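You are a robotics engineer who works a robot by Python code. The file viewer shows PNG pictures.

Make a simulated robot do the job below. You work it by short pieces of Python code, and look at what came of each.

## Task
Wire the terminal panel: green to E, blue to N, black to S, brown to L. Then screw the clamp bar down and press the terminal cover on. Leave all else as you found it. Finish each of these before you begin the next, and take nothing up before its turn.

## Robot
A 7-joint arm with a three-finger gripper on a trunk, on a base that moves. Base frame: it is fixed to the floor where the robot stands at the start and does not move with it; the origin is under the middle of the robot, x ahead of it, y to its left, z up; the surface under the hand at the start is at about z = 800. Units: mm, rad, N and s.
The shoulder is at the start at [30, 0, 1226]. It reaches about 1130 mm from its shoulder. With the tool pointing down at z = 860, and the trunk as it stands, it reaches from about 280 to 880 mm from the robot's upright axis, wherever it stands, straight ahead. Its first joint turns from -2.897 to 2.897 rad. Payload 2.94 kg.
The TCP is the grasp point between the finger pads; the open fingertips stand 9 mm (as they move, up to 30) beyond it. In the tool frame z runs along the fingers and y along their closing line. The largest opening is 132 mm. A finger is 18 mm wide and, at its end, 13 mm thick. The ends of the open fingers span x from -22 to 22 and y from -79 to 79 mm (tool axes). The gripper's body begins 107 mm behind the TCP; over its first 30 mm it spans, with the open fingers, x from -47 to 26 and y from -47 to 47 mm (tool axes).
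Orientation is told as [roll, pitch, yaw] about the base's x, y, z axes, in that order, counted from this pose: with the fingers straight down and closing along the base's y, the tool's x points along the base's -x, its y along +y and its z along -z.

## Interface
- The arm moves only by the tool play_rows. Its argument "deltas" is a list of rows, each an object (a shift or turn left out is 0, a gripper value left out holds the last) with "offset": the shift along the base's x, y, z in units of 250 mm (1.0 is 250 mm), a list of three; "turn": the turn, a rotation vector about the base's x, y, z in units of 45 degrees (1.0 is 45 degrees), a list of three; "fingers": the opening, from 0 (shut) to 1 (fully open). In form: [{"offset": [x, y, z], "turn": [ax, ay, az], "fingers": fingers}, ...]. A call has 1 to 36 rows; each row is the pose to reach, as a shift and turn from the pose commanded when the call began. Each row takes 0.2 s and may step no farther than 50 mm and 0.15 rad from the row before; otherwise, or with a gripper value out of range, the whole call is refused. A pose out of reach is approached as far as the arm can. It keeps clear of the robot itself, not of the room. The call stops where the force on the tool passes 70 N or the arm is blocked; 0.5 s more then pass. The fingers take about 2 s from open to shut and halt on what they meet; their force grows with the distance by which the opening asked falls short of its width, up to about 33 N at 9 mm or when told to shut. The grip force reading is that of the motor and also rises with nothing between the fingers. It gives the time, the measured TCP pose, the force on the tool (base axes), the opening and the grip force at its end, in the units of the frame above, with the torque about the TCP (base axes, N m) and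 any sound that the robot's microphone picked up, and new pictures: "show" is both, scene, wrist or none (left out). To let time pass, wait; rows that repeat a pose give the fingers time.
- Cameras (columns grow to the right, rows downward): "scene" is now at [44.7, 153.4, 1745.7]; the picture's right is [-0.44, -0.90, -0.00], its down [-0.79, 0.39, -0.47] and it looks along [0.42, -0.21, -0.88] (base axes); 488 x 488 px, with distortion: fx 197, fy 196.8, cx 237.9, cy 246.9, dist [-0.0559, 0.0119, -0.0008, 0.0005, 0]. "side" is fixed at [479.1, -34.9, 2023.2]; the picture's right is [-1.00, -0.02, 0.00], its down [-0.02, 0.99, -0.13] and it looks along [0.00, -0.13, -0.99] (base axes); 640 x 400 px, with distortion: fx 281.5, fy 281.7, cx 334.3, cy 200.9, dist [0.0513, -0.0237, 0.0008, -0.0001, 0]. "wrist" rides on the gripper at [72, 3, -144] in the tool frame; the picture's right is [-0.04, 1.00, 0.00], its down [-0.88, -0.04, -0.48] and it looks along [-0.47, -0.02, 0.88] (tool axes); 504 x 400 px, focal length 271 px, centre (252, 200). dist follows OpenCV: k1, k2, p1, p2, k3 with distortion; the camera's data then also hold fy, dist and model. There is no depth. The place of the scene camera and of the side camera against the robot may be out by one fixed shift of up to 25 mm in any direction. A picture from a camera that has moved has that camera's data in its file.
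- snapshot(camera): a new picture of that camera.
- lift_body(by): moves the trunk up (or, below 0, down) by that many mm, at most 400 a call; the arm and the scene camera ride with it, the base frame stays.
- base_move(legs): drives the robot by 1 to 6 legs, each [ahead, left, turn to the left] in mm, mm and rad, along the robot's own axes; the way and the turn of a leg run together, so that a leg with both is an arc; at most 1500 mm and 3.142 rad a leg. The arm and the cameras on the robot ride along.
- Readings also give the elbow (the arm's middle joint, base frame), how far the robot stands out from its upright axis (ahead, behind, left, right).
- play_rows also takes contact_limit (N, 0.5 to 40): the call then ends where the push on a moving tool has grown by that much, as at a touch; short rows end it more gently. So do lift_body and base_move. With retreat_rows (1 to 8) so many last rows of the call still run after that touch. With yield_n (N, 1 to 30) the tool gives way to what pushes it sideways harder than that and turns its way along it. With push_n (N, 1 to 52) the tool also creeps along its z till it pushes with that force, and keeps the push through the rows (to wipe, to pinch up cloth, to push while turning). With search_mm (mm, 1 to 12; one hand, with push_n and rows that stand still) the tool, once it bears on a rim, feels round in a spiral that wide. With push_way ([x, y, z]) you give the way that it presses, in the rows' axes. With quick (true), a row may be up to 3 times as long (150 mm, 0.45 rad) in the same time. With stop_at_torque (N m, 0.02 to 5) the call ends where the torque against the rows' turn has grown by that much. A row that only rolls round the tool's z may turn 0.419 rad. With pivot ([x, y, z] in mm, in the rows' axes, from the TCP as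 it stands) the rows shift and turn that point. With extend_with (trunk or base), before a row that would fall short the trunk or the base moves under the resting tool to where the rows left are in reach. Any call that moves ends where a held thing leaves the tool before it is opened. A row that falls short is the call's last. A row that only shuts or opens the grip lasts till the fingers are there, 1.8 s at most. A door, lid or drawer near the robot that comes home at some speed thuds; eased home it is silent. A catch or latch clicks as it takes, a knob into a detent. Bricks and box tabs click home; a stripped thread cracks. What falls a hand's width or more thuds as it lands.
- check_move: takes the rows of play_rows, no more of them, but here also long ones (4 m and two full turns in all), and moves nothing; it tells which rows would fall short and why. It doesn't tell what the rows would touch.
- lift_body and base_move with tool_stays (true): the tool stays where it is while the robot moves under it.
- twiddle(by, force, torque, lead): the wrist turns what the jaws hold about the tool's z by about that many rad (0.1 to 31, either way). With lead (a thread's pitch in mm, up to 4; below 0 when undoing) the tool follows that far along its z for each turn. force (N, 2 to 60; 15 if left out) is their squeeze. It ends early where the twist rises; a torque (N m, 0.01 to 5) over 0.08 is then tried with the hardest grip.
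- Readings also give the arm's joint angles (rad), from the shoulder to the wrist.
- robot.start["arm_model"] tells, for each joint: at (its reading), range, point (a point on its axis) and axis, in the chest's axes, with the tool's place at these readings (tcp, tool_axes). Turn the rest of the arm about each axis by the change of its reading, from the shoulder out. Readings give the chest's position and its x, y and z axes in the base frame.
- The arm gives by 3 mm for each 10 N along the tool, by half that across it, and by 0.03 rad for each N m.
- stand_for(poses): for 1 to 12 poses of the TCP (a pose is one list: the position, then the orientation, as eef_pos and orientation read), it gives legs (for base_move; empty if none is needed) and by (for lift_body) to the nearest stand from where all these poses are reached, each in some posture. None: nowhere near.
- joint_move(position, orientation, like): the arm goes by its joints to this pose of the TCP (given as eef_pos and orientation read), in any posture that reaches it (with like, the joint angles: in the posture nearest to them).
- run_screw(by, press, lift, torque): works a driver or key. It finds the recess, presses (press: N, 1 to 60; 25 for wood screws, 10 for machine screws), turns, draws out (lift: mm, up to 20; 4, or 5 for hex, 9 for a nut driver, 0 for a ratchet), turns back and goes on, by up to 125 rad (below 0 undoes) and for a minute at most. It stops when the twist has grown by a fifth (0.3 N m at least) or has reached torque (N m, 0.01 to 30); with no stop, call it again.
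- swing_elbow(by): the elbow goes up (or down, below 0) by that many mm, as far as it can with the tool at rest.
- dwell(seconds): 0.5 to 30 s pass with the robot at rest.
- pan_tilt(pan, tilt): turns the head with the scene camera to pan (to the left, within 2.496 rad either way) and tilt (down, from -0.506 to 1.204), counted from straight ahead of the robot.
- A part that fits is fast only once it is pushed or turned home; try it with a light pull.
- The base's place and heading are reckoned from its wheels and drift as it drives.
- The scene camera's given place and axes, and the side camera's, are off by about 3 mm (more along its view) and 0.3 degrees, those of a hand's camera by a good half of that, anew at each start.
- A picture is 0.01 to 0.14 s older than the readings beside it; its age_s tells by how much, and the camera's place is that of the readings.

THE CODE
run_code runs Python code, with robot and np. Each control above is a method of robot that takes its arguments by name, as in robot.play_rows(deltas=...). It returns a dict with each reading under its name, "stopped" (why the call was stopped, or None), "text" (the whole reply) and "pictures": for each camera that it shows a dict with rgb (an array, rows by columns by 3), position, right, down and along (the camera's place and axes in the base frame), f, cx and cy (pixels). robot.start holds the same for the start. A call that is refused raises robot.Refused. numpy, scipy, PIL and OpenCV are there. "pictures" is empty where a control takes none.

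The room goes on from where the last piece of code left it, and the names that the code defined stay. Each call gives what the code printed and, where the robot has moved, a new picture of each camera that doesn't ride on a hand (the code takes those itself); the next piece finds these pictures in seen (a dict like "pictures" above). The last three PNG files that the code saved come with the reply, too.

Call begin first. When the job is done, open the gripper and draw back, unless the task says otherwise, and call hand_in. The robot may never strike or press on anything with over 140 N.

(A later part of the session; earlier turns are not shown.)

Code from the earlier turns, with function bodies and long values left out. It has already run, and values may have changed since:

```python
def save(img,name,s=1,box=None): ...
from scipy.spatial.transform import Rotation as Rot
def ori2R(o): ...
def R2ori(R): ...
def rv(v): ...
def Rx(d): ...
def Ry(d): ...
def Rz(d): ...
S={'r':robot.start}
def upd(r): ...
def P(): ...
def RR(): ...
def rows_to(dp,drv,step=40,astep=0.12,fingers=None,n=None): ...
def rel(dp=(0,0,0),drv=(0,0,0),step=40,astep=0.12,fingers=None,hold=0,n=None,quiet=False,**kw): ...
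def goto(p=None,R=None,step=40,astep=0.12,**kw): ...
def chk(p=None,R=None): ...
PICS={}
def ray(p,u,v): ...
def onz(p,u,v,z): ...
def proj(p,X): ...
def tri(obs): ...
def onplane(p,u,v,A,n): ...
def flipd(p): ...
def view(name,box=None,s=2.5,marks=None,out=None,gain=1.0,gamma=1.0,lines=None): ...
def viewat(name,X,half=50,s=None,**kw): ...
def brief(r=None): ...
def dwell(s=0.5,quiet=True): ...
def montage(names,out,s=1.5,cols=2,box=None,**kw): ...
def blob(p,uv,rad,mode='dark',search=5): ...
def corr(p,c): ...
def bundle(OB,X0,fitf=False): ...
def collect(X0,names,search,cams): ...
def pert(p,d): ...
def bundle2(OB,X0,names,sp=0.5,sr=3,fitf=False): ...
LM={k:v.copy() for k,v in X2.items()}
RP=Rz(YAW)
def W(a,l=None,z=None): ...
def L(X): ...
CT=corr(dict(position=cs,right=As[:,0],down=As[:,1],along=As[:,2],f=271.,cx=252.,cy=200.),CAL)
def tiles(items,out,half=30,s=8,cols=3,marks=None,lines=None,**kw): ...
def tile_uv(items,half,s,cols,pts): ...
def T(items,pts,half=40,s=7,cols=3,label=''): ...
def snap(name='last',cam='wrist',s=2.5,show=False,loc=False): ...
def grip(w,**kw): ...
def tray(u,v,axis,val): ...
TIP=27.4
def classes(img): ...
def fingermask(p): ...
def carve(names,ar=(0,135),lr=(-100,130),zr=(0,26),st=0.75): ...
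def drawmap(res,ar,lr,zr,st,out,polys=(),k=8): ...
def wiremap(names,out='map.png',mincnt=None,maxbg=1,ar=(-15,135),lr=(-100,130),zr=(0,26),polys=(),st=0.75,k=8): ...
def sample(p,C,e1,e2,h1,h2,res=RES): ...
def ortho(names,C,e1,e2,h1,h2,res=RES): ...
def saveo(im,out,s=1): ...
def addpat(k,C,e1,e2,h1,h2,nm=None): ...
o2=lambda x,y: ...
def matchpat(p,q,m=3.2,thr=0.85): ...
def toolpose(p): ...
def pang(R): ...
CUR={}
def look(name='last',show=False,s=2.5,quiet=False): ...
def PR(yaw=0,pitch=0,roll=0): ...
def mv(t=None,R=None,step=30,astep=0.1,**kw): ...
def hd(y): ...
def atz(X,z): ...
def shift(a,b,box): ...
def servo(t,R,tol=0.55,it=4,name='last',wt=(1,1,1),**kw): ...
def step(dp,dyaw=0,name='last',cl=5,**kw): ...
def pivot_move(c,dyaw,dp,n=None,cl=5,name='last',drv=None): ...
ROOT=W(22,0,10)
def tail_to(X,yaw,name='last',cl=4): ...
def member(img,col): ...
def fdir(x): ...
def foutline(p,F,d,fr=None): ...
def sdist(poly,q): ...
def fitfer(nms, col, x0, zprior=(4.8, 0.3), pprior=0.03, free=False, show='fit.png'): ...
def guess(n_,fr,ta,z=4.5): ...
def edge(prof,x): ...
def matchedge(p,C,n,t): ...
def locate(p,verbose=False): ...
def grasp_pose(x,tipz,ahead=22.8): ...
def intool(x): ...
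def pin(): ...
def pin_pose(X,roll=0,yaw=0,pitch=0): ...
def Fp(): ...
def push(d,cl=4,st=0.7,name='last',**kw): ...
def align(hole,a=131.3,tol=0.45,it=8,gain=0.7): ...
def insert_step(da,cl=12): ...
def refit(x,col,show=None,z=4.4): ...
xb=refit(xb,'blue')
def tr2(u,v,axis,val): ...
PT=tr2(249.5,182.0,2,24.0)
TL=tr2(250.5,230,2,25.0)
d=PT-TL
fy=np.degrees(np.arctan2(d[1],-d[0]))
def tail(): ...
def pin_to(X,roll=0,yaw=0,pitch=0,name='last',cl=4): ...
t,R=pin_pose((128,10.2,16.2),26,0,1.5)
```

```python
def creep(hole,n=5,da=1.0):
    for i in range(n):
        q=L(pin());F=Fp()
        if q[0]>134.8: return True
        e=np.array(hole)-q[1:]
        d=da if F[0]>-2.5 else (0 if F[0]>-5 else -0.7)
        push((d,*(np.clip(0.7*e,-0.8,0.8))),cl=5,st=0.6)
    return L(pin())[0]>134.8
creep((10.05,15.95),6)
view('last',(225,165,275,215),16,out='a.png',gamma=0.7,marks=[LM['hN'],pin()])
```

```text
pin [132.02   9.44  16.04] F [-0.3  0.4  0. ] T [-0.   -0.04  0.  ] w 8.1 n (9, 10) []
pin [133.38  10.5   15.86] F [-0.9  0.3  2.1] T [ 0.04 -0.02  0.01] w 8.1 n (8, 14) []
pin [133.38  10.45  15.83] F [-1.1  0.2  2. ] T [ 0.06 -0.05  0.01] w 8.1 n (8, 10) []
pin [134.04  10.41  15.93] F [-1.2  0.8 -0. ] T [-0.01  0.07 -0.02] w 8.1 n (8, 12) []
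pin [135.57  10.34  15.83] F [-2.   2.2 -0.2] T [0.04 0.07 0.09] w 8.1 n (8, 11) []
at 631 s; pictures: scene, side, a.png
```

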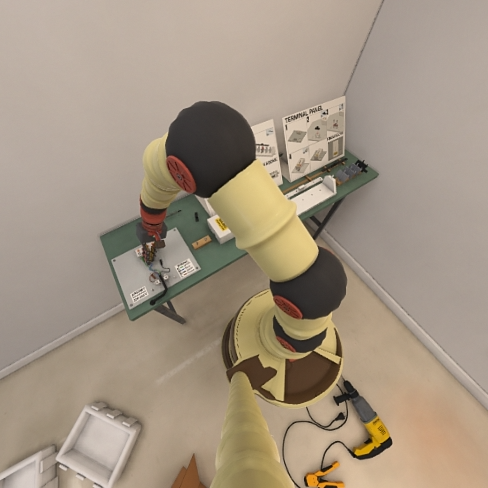

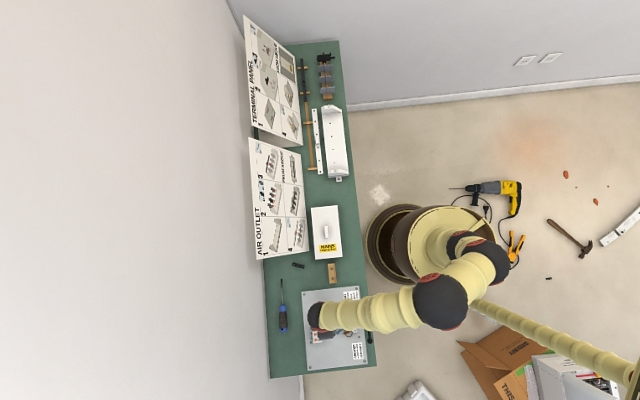

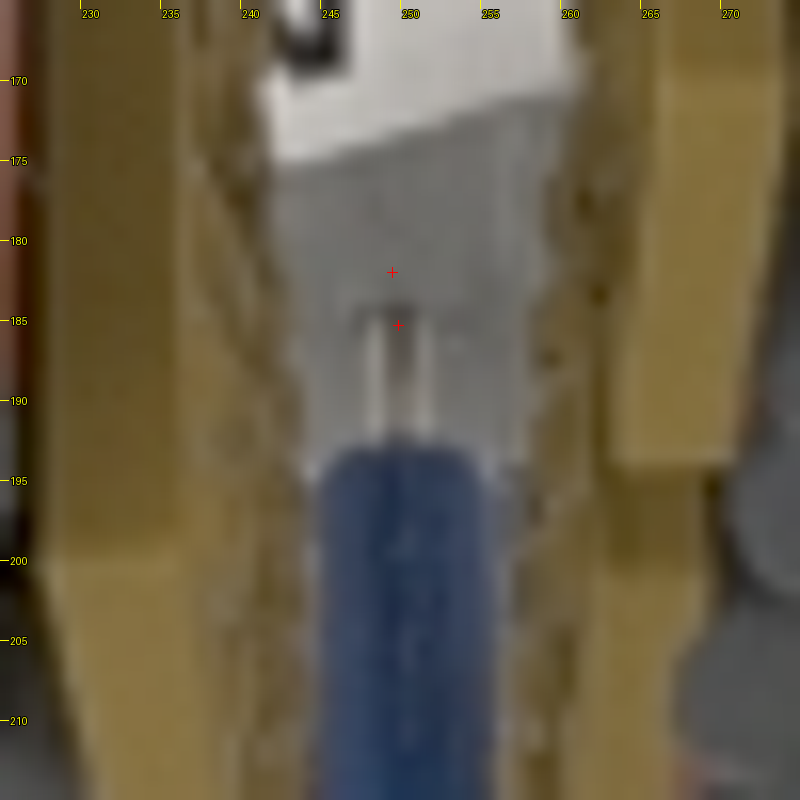

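```python
HEARD=[]
def upd(r):
    if 'eef_pos' in r: S['r']=r
    if 'heard' in r: HEARD.append((r.get('time_s'),r['heard']))
    return r
def home(n=7,fmax=18):
    h=len(HEARD)
    for i in range(n):
        r=insert_step(2.2,cl=10)
        if len(HEARD)>h or Fp()[0]<-fmax: break
    print(HEARD[h:])
home()
view('last',(225,165,275,215),16,out='a.png',gamma=0.7,marks=[LM['hN'],pin()])
```

```text
pin [137.19  10.33  15.83] F [-2.4 -0.5  0.1] T [-0.03  0.07  0.05] w 8.1 n (6, 9) []
pin [138.34  10.37  15.82] F [-5.1 -1.1  2.6] T [-0.03  0.03  0.03] w 8.1 n (4, 11) []
pin [139.62  10.51  15.85] F [-7.8  0.7  1.6] T [0.01 0.12 0.14] w 8.1 n (4, 11) []
pin [141.93  10.48  15.82] F [-6.  -0.6 -0.6] T [-0.05  0.13  0.05] w 8.1 n (4, 10) []
pin [143.65  10.54  15.88] F [-6.8 -0.8  1.2] T [-0.02  0.1   0.02] w 8.1 n (3, 11) [('heard', 'snap')]
[(649.3, 'snap')]
at 652 s; pictures: scene, side, a.png
```

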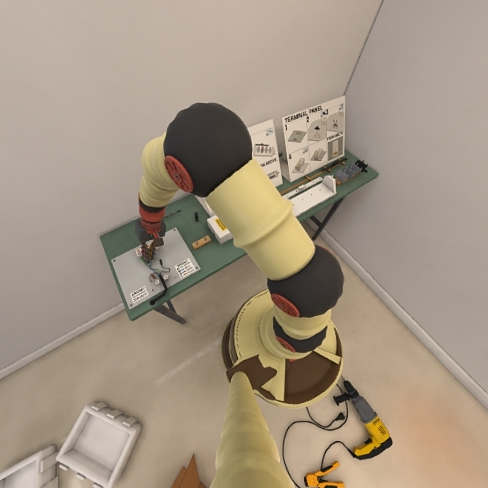

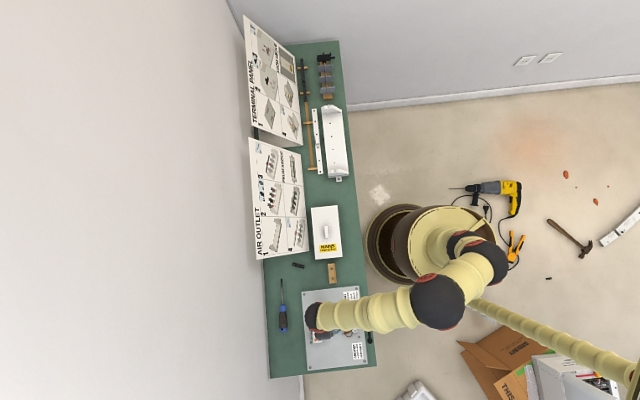

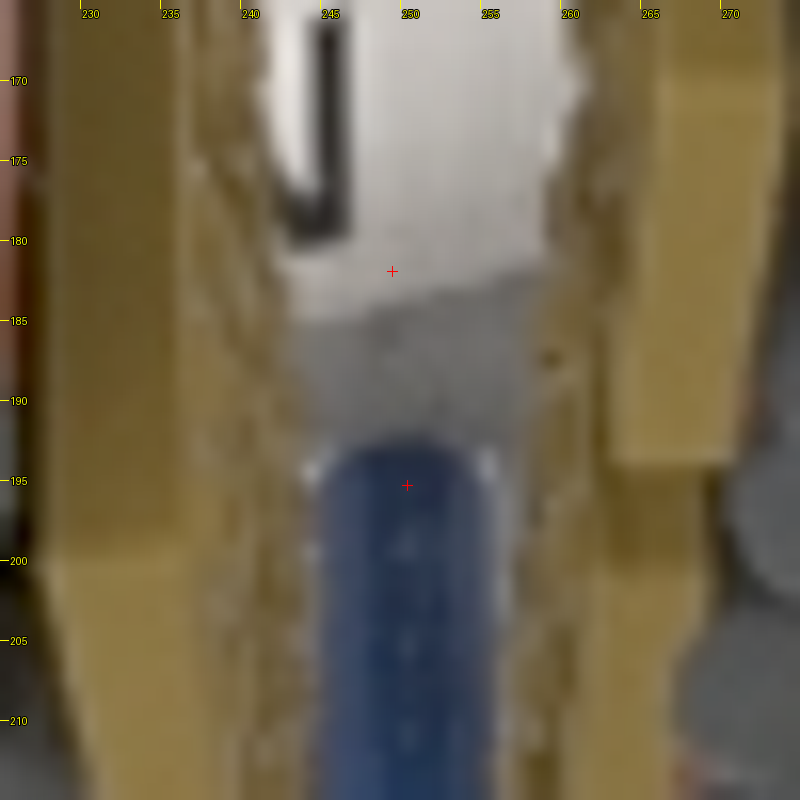

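```python
def pulltest():
    for i in range(4):
        F=Fp()
        if F[0]>2.5: break
        push((-1.8 if F[0]<-1 else -1.0,np.clip(F[1]*0.12,-.5,.5),np.clip(F[2]*0.18,-.7,.7)-0.3),cl=10)
def release(w=14):
    grip(w);dwell(0.5,False);rel(RP@np.array([-2,0,0]),quiet=True,contact_limit=5);rel(-CUR['R'][:,2]*35,step=4,contact_limit=5,quiet=True)
pulltest();release()
goto(W(75,-15,75),PR(0),quiet=True);grip(50);dwell();look('v1',show=True)
```

```text
pin [143.7   10.55  15.87] F [-3.5  0.3  0.4] T [0.01 0.09 0.09] w 8.1 n (3, 12) []
pin [143.66  10.54  15.9 ] F [ 2.8  1.4 -1.9] T [0.02 0.01 0.04] w 8.1 n (3, 11) []
t 662.9 p [507.1, 328.9, 844.5] o [0.45, 0.02, 0.148] F [-0.1, 0.0, -0.2] T [-0.02, -0.01, -0.01] w 14.1 gf 0.1  [('mean force', [0.51, 0.26, -0.32])]
t 663.9 p [507.1, 328.9, 844.5] o [0.45, 0.02, 0.148] F [0.4, -0.6, -0.3] T [0.03, -0.02, 0.01] w 14.1 gf 0.1  [('mean force', [0.03, 0.0, 0.14])]
t 671.0 p [471.5, 310.3, 880.7] o [-0.001, 0.006, 0.118] F [0.0, 0.2, -0.2] T [0.0, -0.03, 0.0] w 49.9 gf 0.3  [('mean force', [-0.03, -0.13, 0.03])]
v1 TCP(panel) [ 75.   -15.52  74.78] rpy [-0.05  0.4   0.08] n (37, 24) rms 0.07 | read [ 74.6 -14.9  74.6]
at 673 s; pictures: scene, side, v1.png
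```

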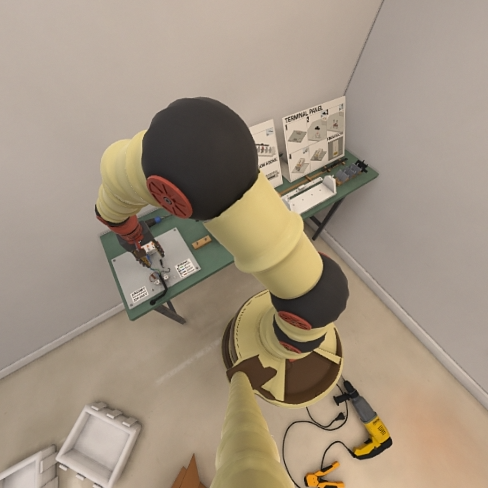

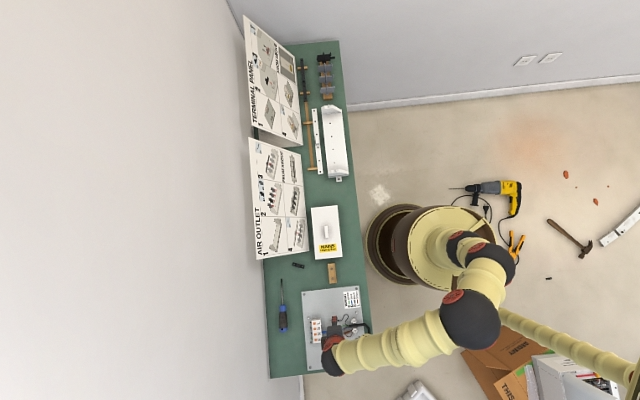

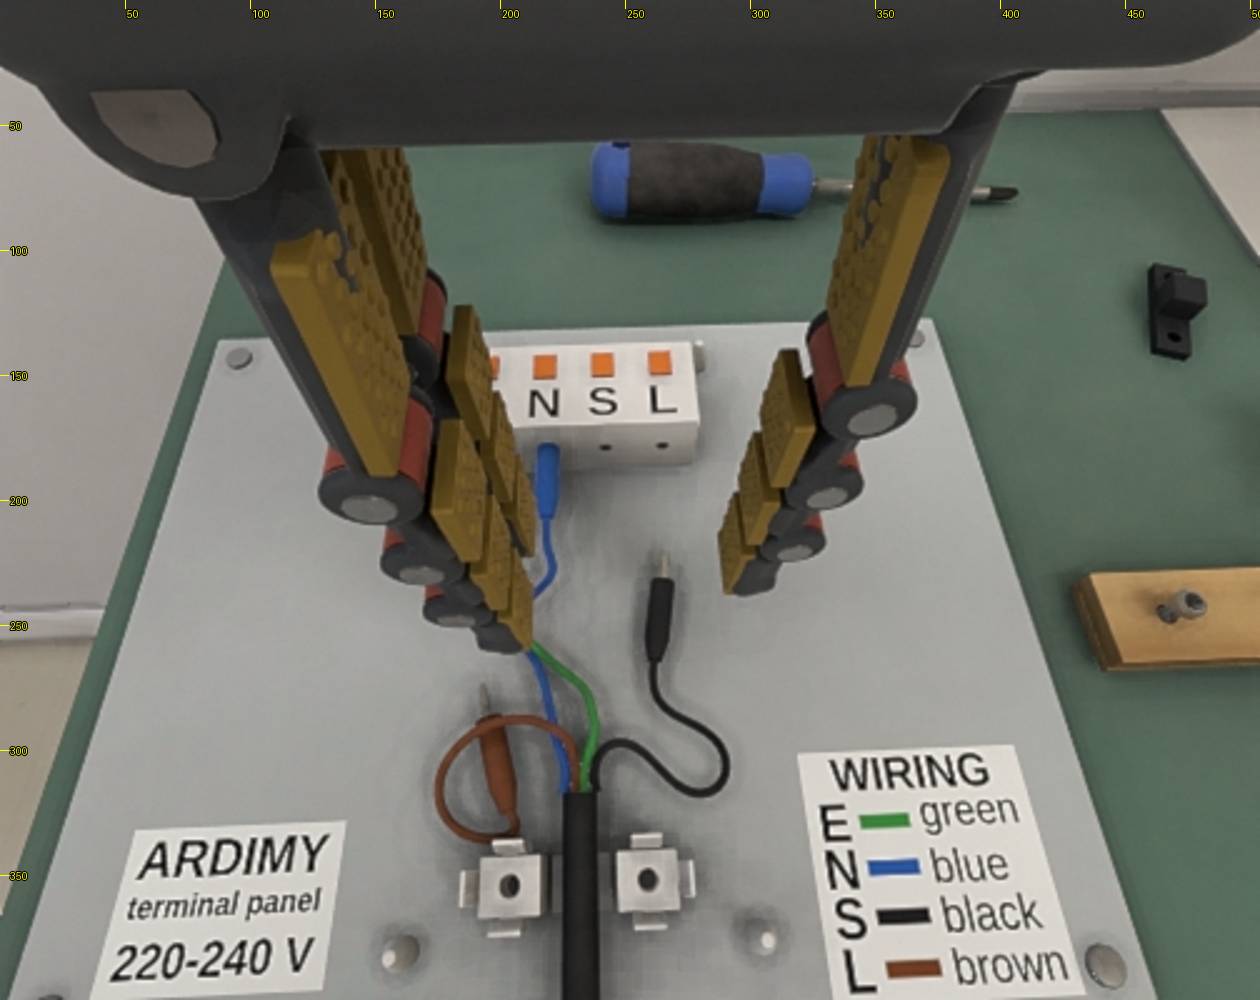

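```python
xk=np.array(guess('v1',(264.8,233),(262.3,264.5)))
xk=refit(xk,'black',show='b.png')
grip(15)
t,R=grasp_pose(xk,13);mv(t,R,step=5,contact_limit=4,quiet=True);dwell();xk=refit(xk,'black',show='c.png')
view('v1',(190,170,320,300),7,out='a.png',gamma=0.6)
```

```text
guess [ 86.1 -27.4   4.5] len 26.5 head -7.8
black front [ 86.35 -27.64   4.43] heading -9.4 pitch 0.0 [] cost 0.13
in tool: front [-11.82 -12.07  70.28] yaw -9.4 pitch 0.4
t 678.4 p [471.4, 309.1, 880.8] o [0.007, 0.003, 0.12] F [-0.3, -1.1, -0.2] T [-0.02, 0.02, -0.02] w 14.7 gf 0.1  [('mean force', [0.09, -0.2, -0.1])]
black front [ 85.79 -27.29   4.41] heading -8.2 pitch 0.1 [] cost 0.41
in tool: front [-23.65   0.82  34.86] yaw 1.2 pitch 0.1
at 683 s; pictures: scene, side, b.png, c.png, a.png
```

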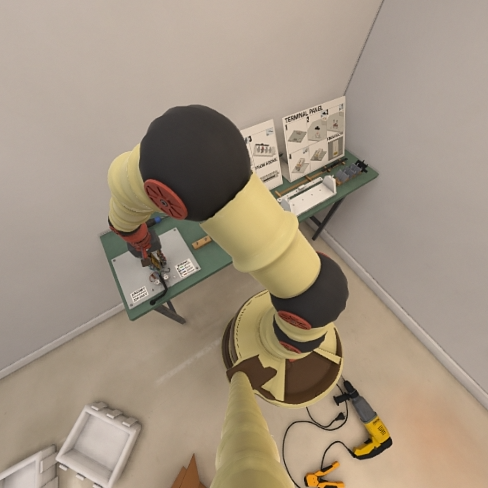

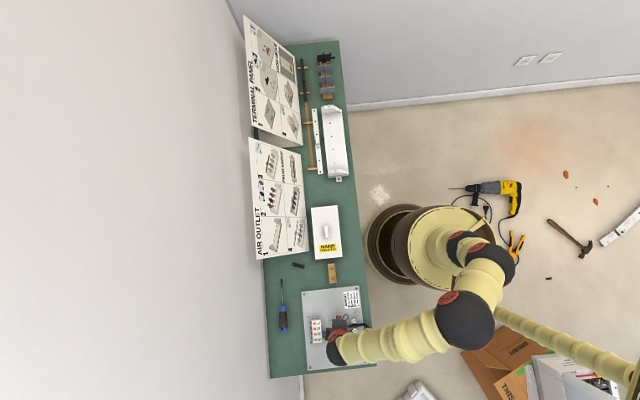

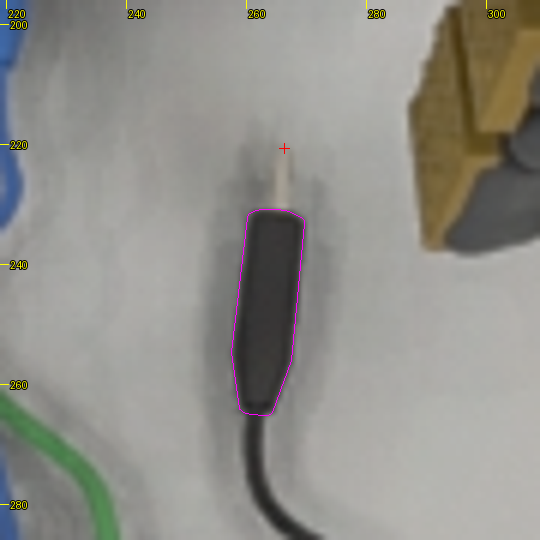

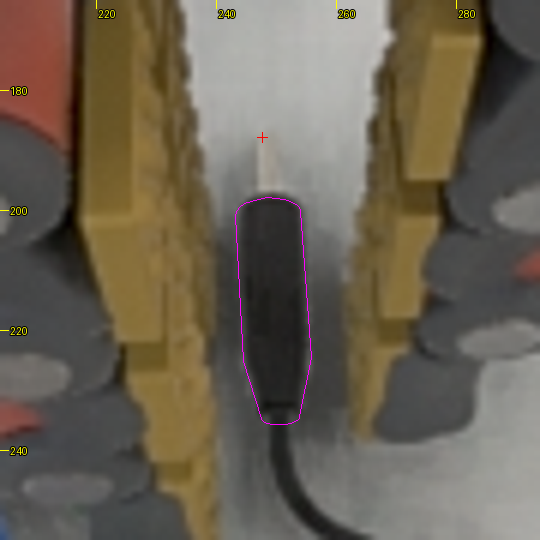

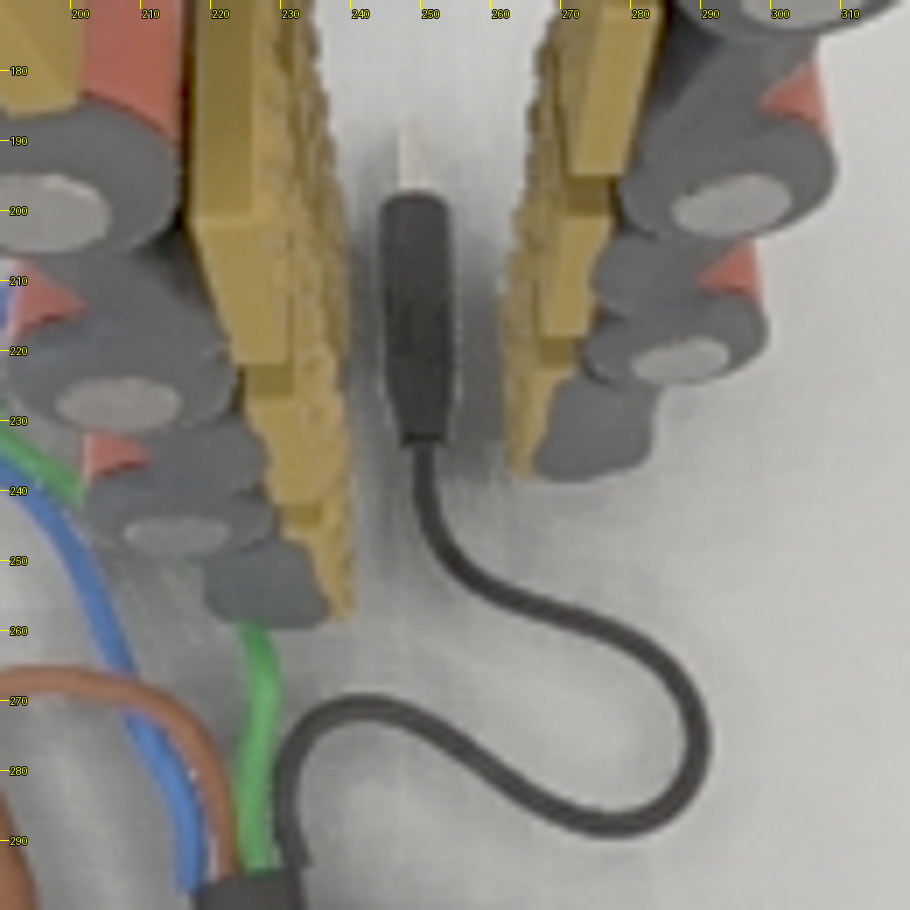

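```python
xk=np.array([86.5,-27.3,4.4,np.radians(-8),0])
grip(18)
gp=W(xk[:3])-hd(-8)*12
t=atz(gp-hd(5)*10.8,TIP+12)
servo(t,PR(5),it=2,step=3,contact_limit=4)
r=mv(atz(t,TIP+1.9),None,step=1.5,contact_limit=3);dwell(0.5,False);look('v1')
view('v1',(190,170,320,300),7,out='a.png',gamma=0.6)
```

```text
t 686.7 p [460.7, 299.8, 845.2] o [-0.004, -0.006, -0.045] F [0.5, 0.1, -0.4] T [0.0, -0.03, -0.01] w 18.1 gf 0.1  [('mean force', [0.11, -0.19, 0.2])]
servo 1 TCP [ 63.91 -26.25  39.01] err [ 0.06  0.32 -0.39] rpy [ 0.04 -0.44  4.93] n (33, 18) F [-0.39, 0.05, 0.27]
t 692.3 p [463.1, 297.4, 835.8] o [0.002, -0.007, 0.207] F [-0.1, -0.2, 0.0] T [0.02, -0.02, 0.03] w 18.1 gf 0.0  
t 693.3 p [463.2, 297.4, 836.1] o [0.002, -0.007, 0.207] F [-0.2, 0.6, -0.2] T [0.01, 0.02, 0.01] w 18.1 gf 0.0  [('mean force', [0.24, -0.01, -0.03])]
v1 TCP(panel) [ 64.26 -27.2   30.33] rpy [ 0.03 -0.44  4.93] n (33, 17) rms 0.08 | read [ 64.8 -26.7  30. ]
at 694 s; pictures: scene, side, a.png
```

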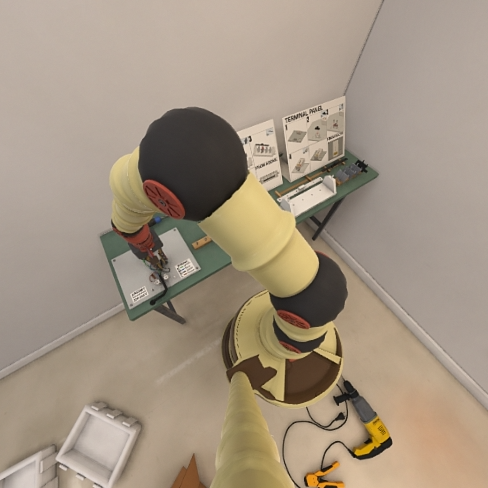

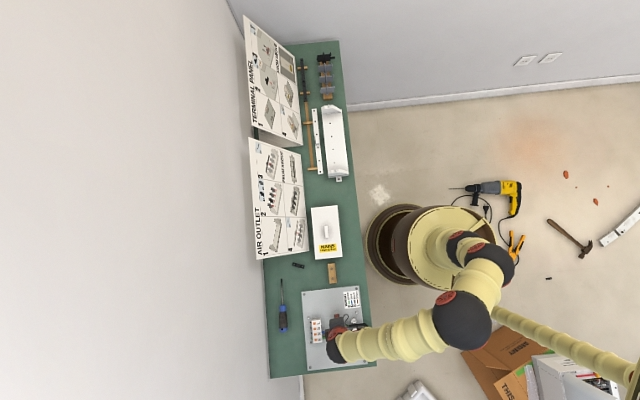

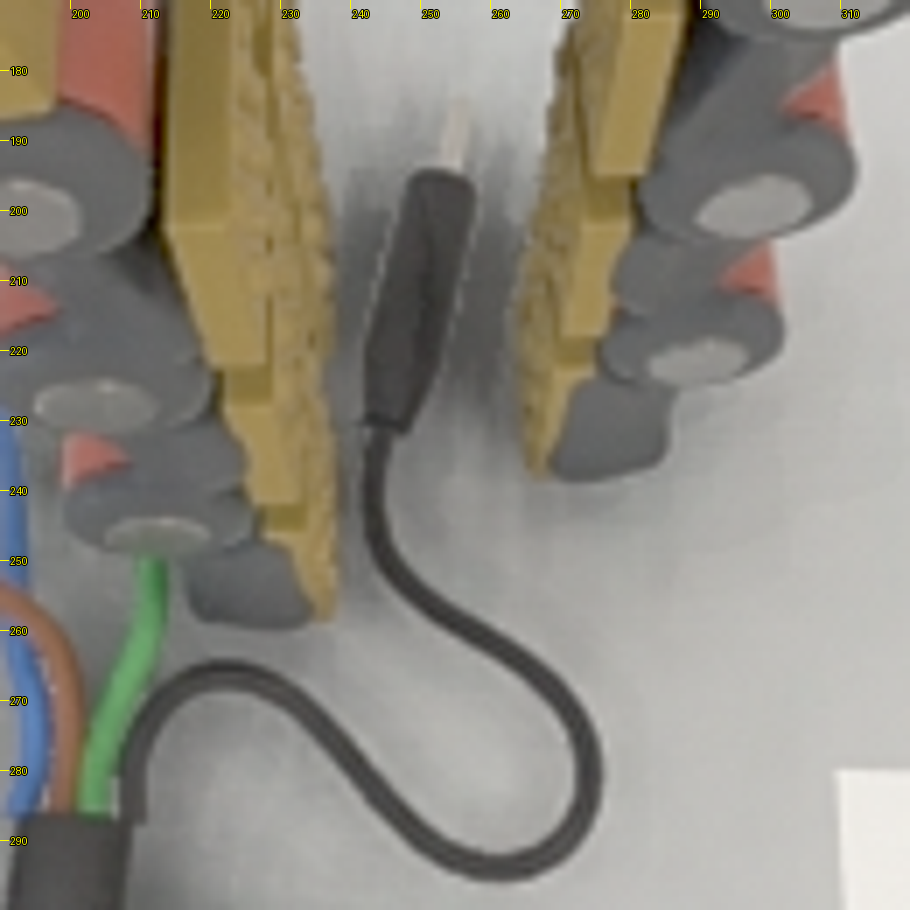

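```python
rel(hd(5)*-1.0+[0,0,-1.0],quiet=True,contact_limit=3);grip(10);dwell(0.5);look('v1')
view('v1',(220,170,280,250),10,out='a.png',gamma=0.6)
```

```text
t 699.3 p [461.2, 297.7, 836.0] o [-0.001, -0.005, 0.206] F [0.0, 0.8, -0.8] T [-0.01, 0.05, -0.03] w 9.9 gf 0.2  [('mean force', [-0.03, -0.15, 0.28])]
v1 TCP(panel) [ 63.35 -27.62  29.18] rpy [-0.02 -0.35  4.93] n (30, 17) rms 0.08 | read [ 62.9 -26.2  30. ]
at 701 s; pictures: scene, side, a.png
```

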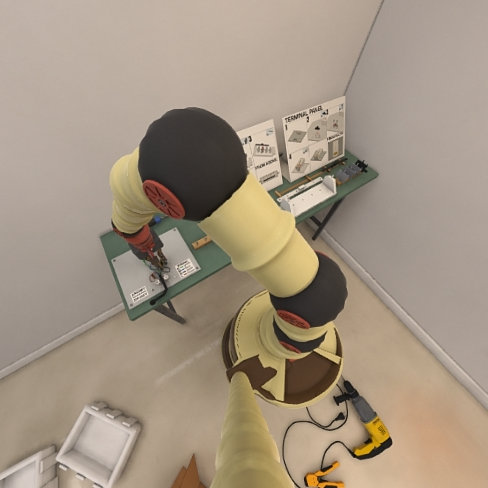

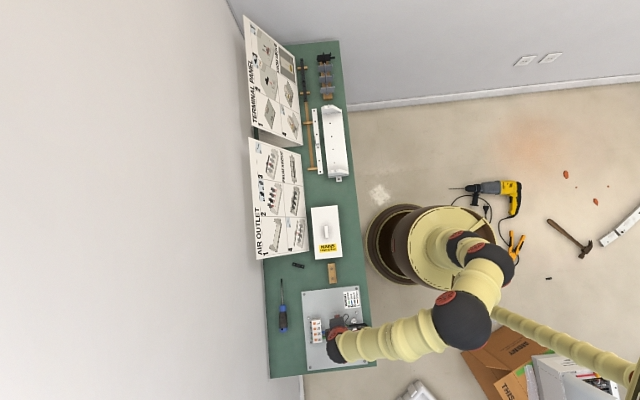

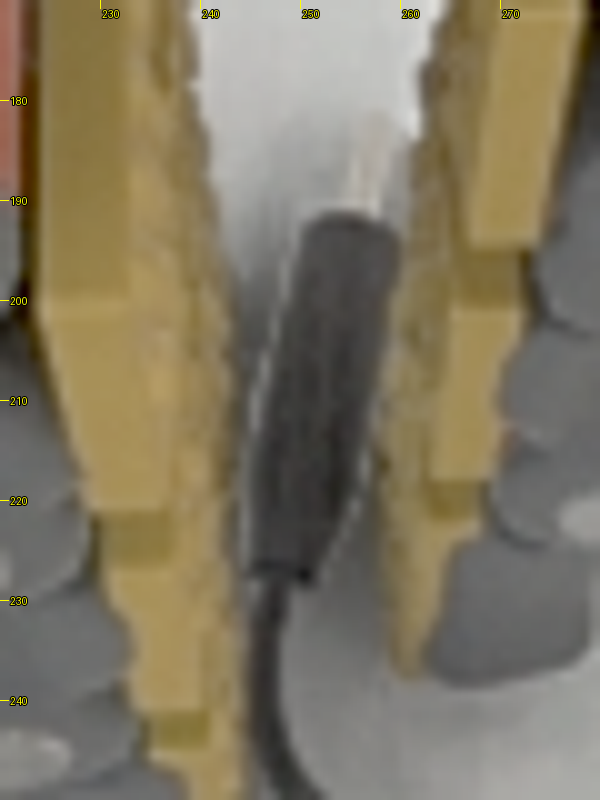

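```python
grip(1.5);dwell(0.5);look('v1')
step(hd(5)*5+[0,0,22],name='v2')
montage(['v1','v2'],'a.png',s=10,box=(220,170,280,250),gamma=0.6)
```

```text
t 705.4 p [460.9, 297.3, 836.0] o [-0.001, -0.005, 0.205] F [-0.4, 0.0, 1.5] T [0.01, -0.01, 0.03] w 8.1 gf 32.4  [('mean force', [-0.32, 0.07, 0.55])]
v1 TCP(panel) [ 62.99 -28.02  29.  ] rpy [-0.06 -0.33  4.93] n (29, 16) rms 0.07 | read [ 62.5 -26.7  29.8]
v2 TCP [ 67.8 -27.   50.7] rpy [-0.1 -0.3  4.9] F(panel) [-0.4 -0.3 -0. ] w 8.1 gf 33.2 n (31, 19)
at 712 s; pictures: scene, side, a.png
```

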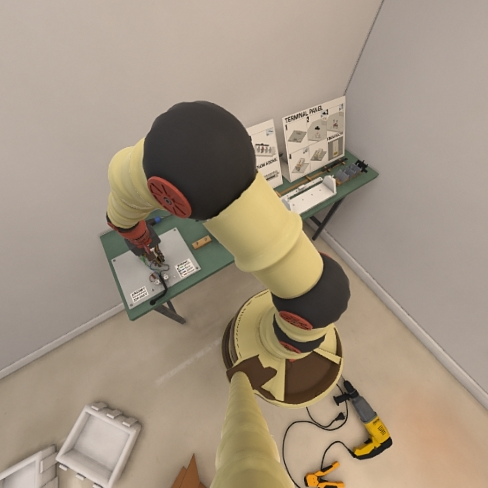

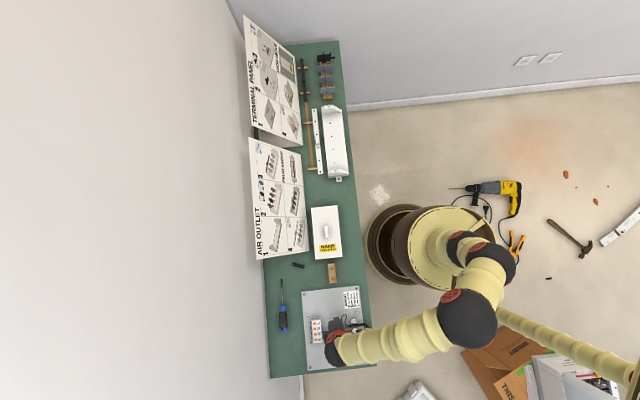

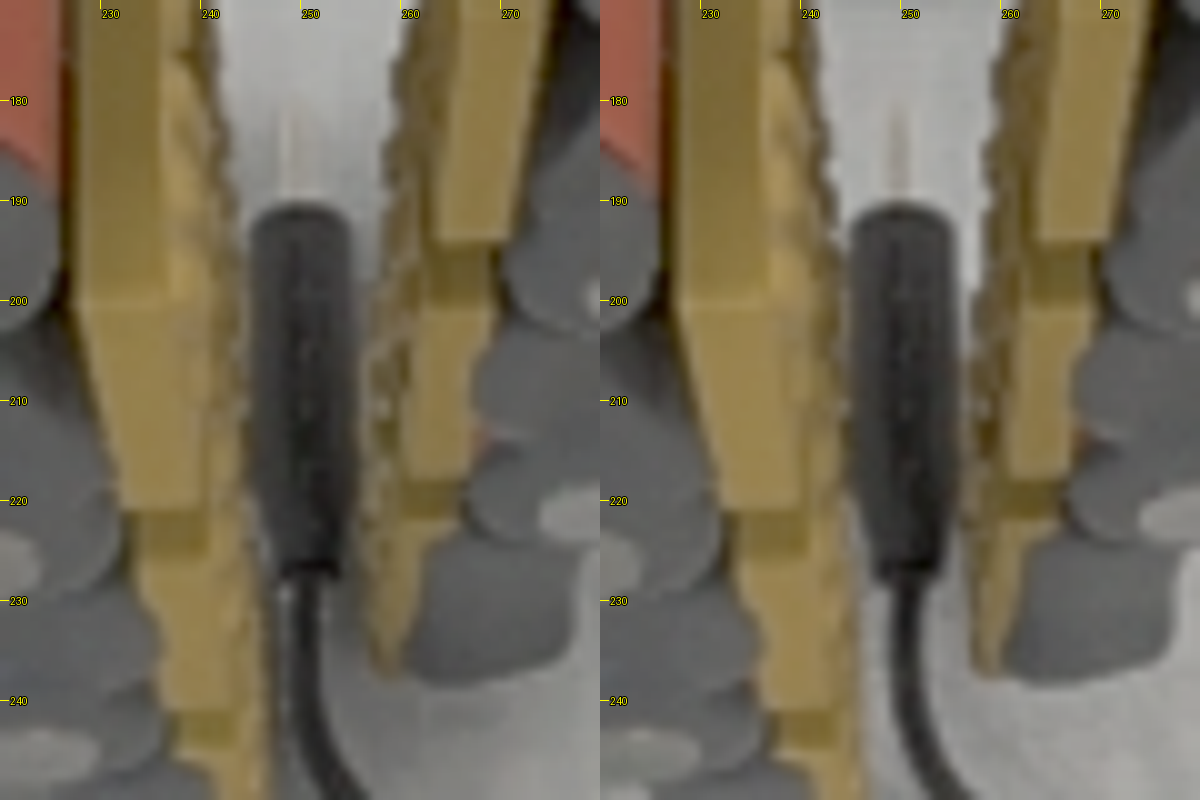

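```python
PT=tr2(249.8,180.4,2,24.6);TL=tr2(250.6,227,2,24.6);d=PT-TL;fy=np.degrees(np.arctan2(d[1],-d[0]));print(PT,TL,np.linalg.norm(d),fy)
pin_to((120,-14,28),26,0)
pin_to((126,-10,16.2),26,0)
t,R=pin_pose((129,-9.9,16.0),26,0,0);servo(t,R,step=2,contact_limit=4,it=2)
print(L(pin()))
creep((-9.85,15.95),7)
view('last',(205,145,300,260),9,out='a.png',gamma=0.7,marks=[LM['hS'],pin()])
```

```text
[-34.72417538  -0.5113864   24.6       ] [ 1.77720951  0.32636696 24.6       ] 36.51099738180555 -1.3147804177186349
last TCP [ 85.2 -24.9  49.9] rpy [26.  -0.6  1.5] F(panel) [ 0.  -0.5  0.3] w 8.1 n (22, 7) q7 -0.382
  pin [119.9 -13.6  28. ] tail [ 83.3 -13.8  28. ] dist 65.4
last TCP [ 90.3 -21.7  37.2] rpy [25.9 -0.6  1. ] F(panel) [-0.3 -0.2  0. ] w 8.1 n (17, 7) q7 -0.391
  pin [125.1 -10.8  15.2] tail [ 88.6 -10.7  15.2] dist 67.6
servo 2 TCP [ 95.14 -20.29  37.93] err [ 0.86  0.65 -0.05] rpy [25.94 -0.56  0.99] n (14, 7) F [-0.38, -0.12, -0.13]
[129.89232963  -9.38697222  15.92672284]
pin [130.44 -10.45  17.37] F [-0.1  0.2 -0.4] T [-0.   -0.01  0.  ] w 8.1 n (13, 6) []
pin [131.06 -10.5   16.27] F [-0.3 -0.1 -0.1] T [-0.   -0.03  0.01] w 8.1 n (13, 6) []
pin [133.14 -10.05  15.99] F [-1.   1.1  2.1] T [ 0.05 -0.04  0.07] w 8.1 n (10, 6) []
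pin [133.48 -10.07  16.07] F [-0.8  1.1  0.1] T [0.01 0.04 0.06] w 8.1 n (10, 7) []
pin [134.76  -9.88  16.05] F [-2.2 -2.3  1.6] T [-0.06 -0.01 -0.07] w 8.1 n (10, 6) []
pin [135.12  -9.85  16.1 ] F [-2.3 -2.1  0. ] T [-0.06  0.06 -0.06] w 8.1 n (10, 6) []
at 749 s; pictures: scene, side, a.png
```

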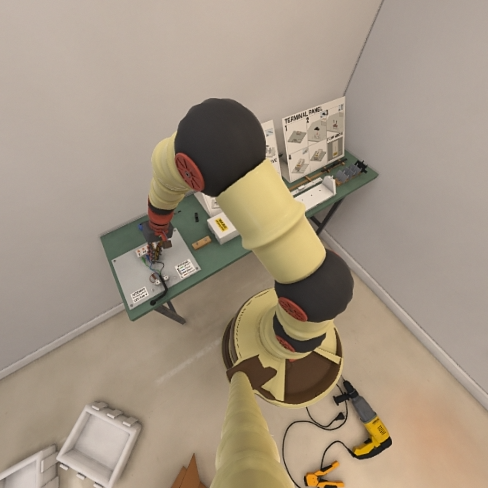

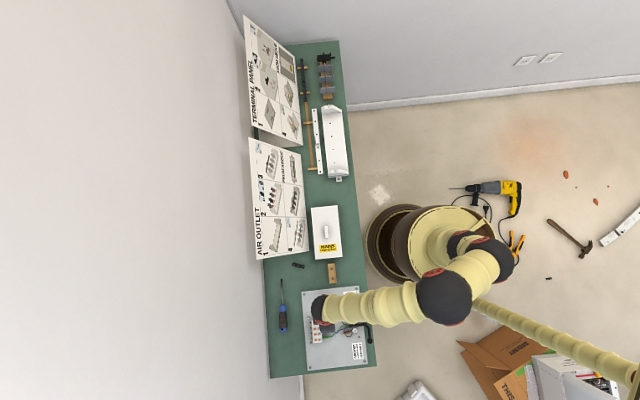

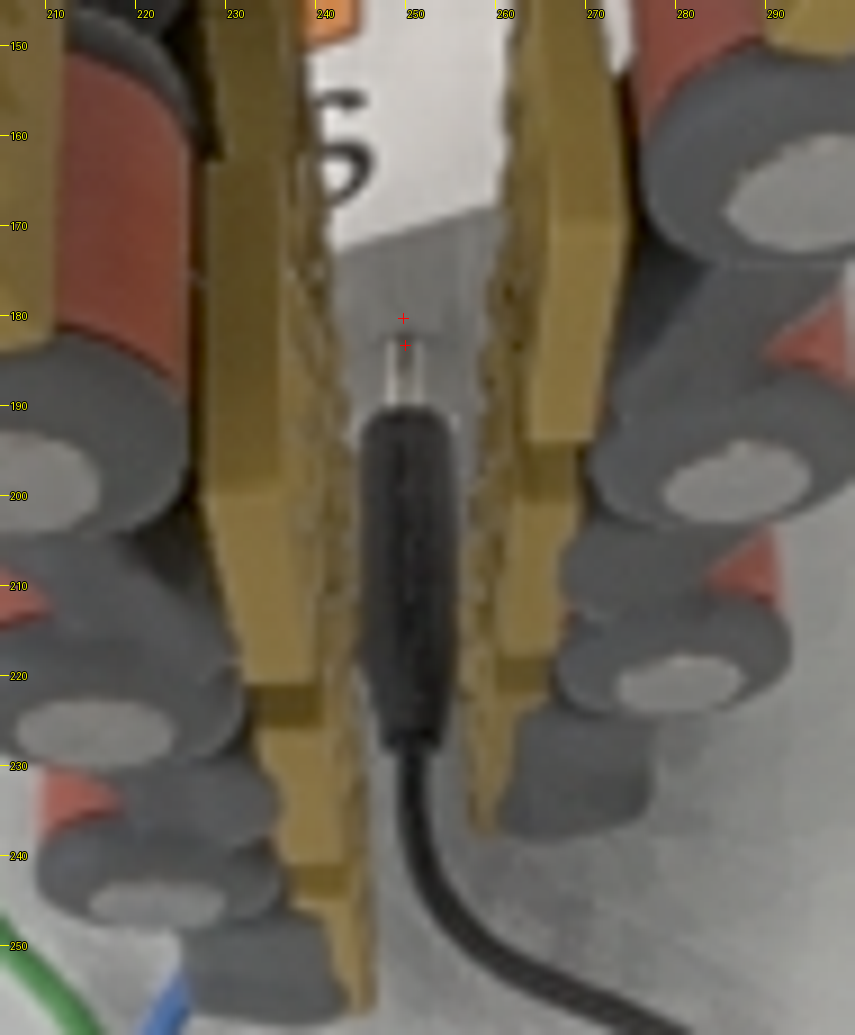

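```python
h=len(HEARD);home()
view('last',(225,165,275,215),16,out='a.png',gamma=0.7,marks=[LM['hS'],pin()])
if len(HEARD)>h: pulltest()
```

```text
pin [136.91  -9.81  16.08] F [-2.7 -2.2 -0.4] T [-0.03  0.07 -0.09] w 8.1 n (10, 5) []
pin [138.77  -9.88  15.98] F [-6.3  0.3  2.3] T [0.02 0.06 0.08] w 8.1 n (6, 5) []
pin [139.34  -9.91  15.99] F [-7.7  0.4  2.4] T [0.01 0.08 0.1 ] w 8.1 n (6, 6) []
pin [142.12  -9.92  16.  ] F [-5.8  0.  -1.5] T [-0.07  0.17  0.09] w 8.1 n (6, 6) [('heard', 'snap')]
[(763.2, 'snap')]
pin [142.14  -9.91  16.  ] F [ 0.1 -1.5 -1.3] T [-0.05  0.03 -0.03] w 8.1 n (6, 5) []
pin [142.14  -9.92  16.03] F [2.6 0.7 1.2] T [ 0.03 -0.09  0.  ] w 8.1 n (6, 6) []
at 772 s; pictures: scene, side, a.png
```

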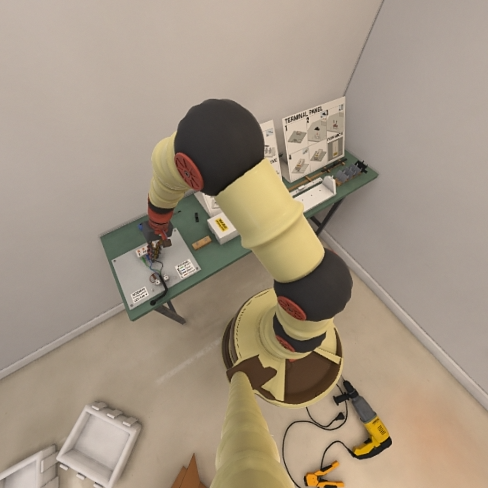

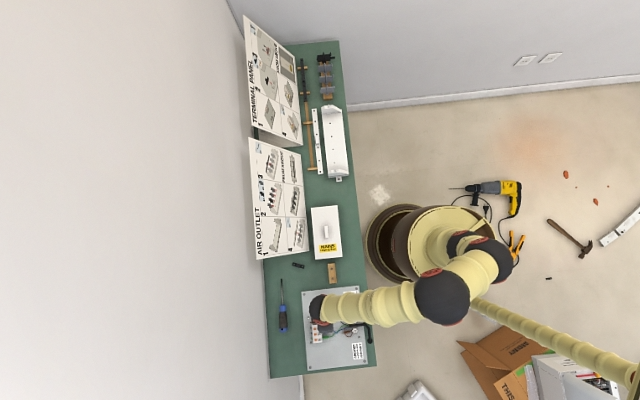

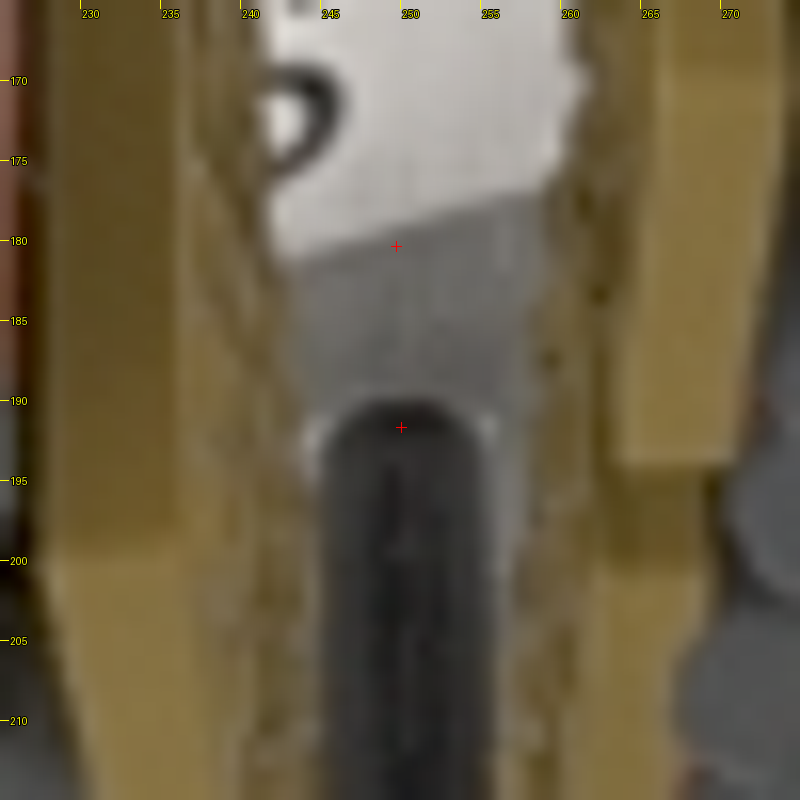

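```python
push((3,0,0.3),cl=14);push((2.5,0,0),cl=8)
push((-3.5,0,-0.5),cl=16)
```

```text
pin [142.12  -9.99  15.92] F [-5.8  3.2  4.4] T [ 0.11 -0.    0.19] w 8.1 n (6, 6) []
pin [143.52 -10.    15.83] F [-8.3  2.9  3.4] T [0.09 0.07 0.17] w 8.1 n (6, 6) []
pin [143.5  -10.02  15.9 ] F [ 1.1 -1.8  2.1] T [-0.01 -0.09 -0.04] w 8.1 n (6, 6) []
at 786 s; pictures: scene, side
```

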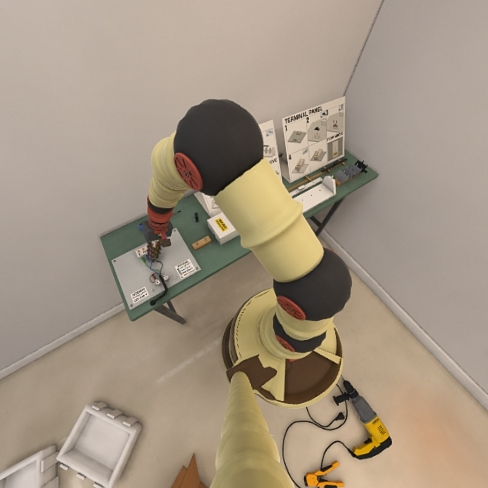

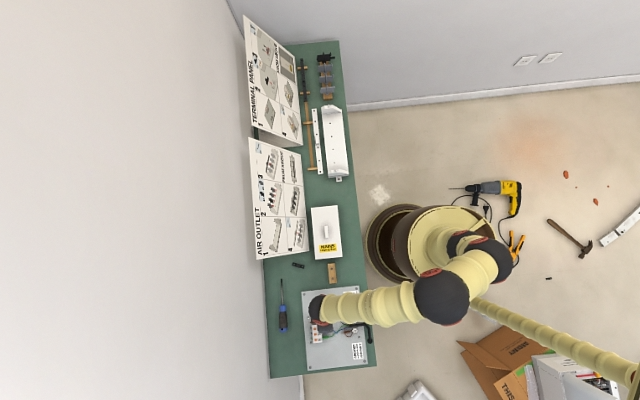

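```python
push((4.2,0,0.5),cl=14)
insert_step(1.5,cl=6)
view('last',(225,165,275,215),16,out='a.png',gamma=0.7,marks=[LM['hS'],pin()])
```

```text
pin [143.62  -9.83  15.39] F [-11.1  -2.2   6.9] T [0.04 0.06 0.06] w 8.1 n (5, 5) []
pin [143.66  -9.8   15.36] F [-12.9   0.5   3.1] T [0.08 0.24 0.19] w 8.1 n (5, 5) []
at 795 s; pictures: scene, side, a.png
```

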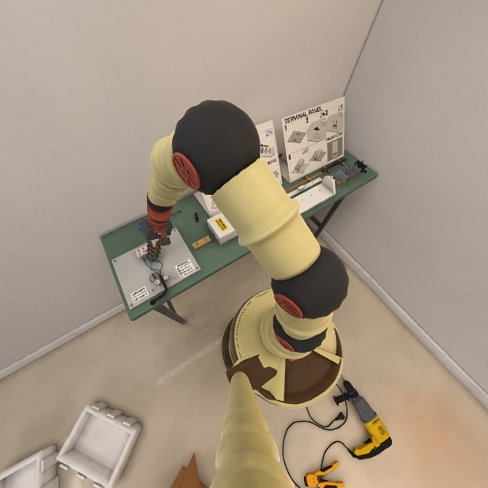

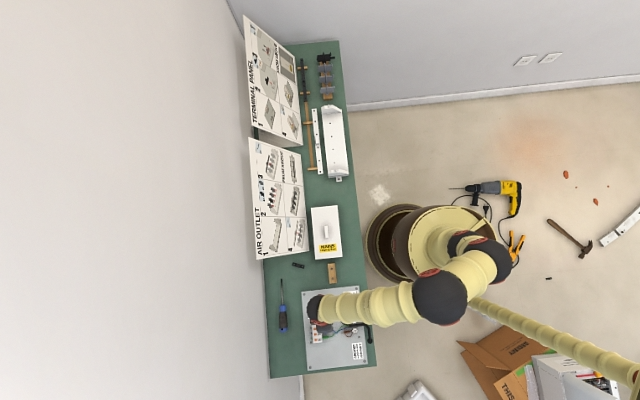

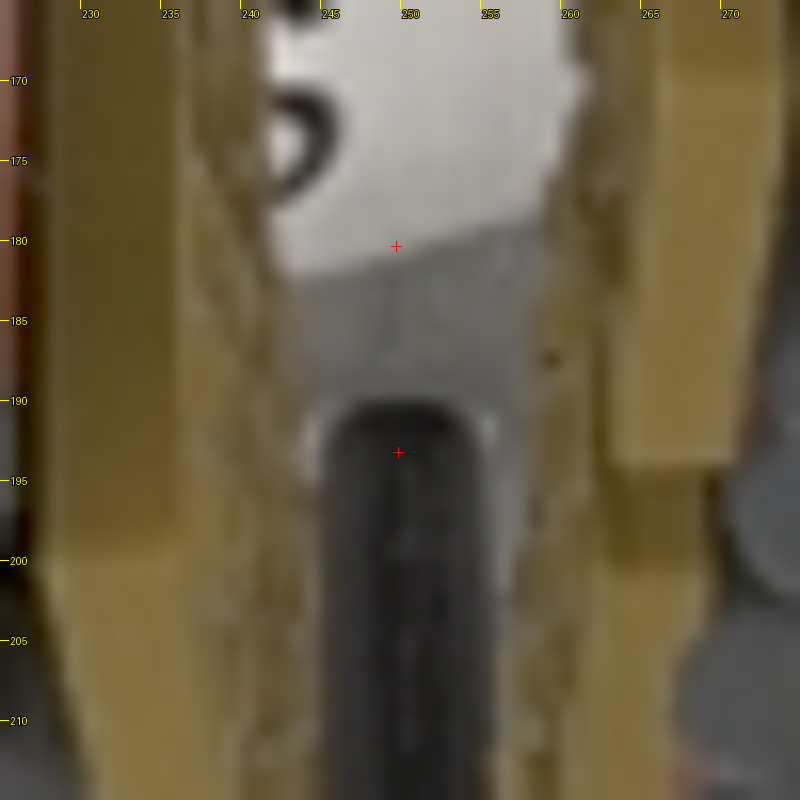

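```python
push((-4,0,0),cl=18)
release()
goto(W(50,10,80),PR(0),quiet=True);grip(70)
BN=[]
for i,(pp,yw,pt) in enumerate([((45,25,75),0,-10),((35,25,70),45,-10),((35,25,70),90,-10),((35,25,70),140,0),((35,25,70),30,15),((35,25,70),-45,-10),((35,25,70),-100,-10)]):
    goto(W(pp),PR(yw,pt),quiet=True);dwell();look('b%d'%i,quiet=True);BN.append('b%d'%i);print(PICS[BN[-1]]['n'],end=' ')
tiles([(n_,W(35,22,8)) for n_ in BN[:3]+BN[4:]],'b.png',half=55,s=5,gamma=0.8)
view('b0',s=2.5)
```

```text
pin [143.51  -9.74  15.32] F [-3.6 -0.5  2.6] T [0.02 0.06 0.01] w 8.1 n (6, 6) []
t 803.7 p [507.0, 309.3, 843.7] o [0.453, -0.002, 0.139] F [-0.2, -0.6, 0.3] T [-0.01, 0.0, -0.02] w 14.0 gf 0.1  [('mean force', [-0.28, -0.08, 0.29])]
t 804.6 p [507.0, 309.2, 843.8] o [0.453, -0.002, 0.139] F [0.4, -0.3, 0.4] T [0.02, 0.0, 0.01] w 14.0 gf 0.0  [('mean force', [0.14, 0.02, 0.11])]
t 811.8 p [443.6, 330.0, 885.6] o [-0.005, 0.0, 0.122] F [0.3, -0.3, 0.0] T [0.0, 0.02, -0.01] w 70.6 gf 0.1  [('mean force', [-0.13, -0.04, 0.02])]
(43, 19) (10, 12) (19, 10) (34, 16) (25, 22) (22, 17) (32, 17)
at 843 s; pictures: scene, side, b.png, b0.png
```

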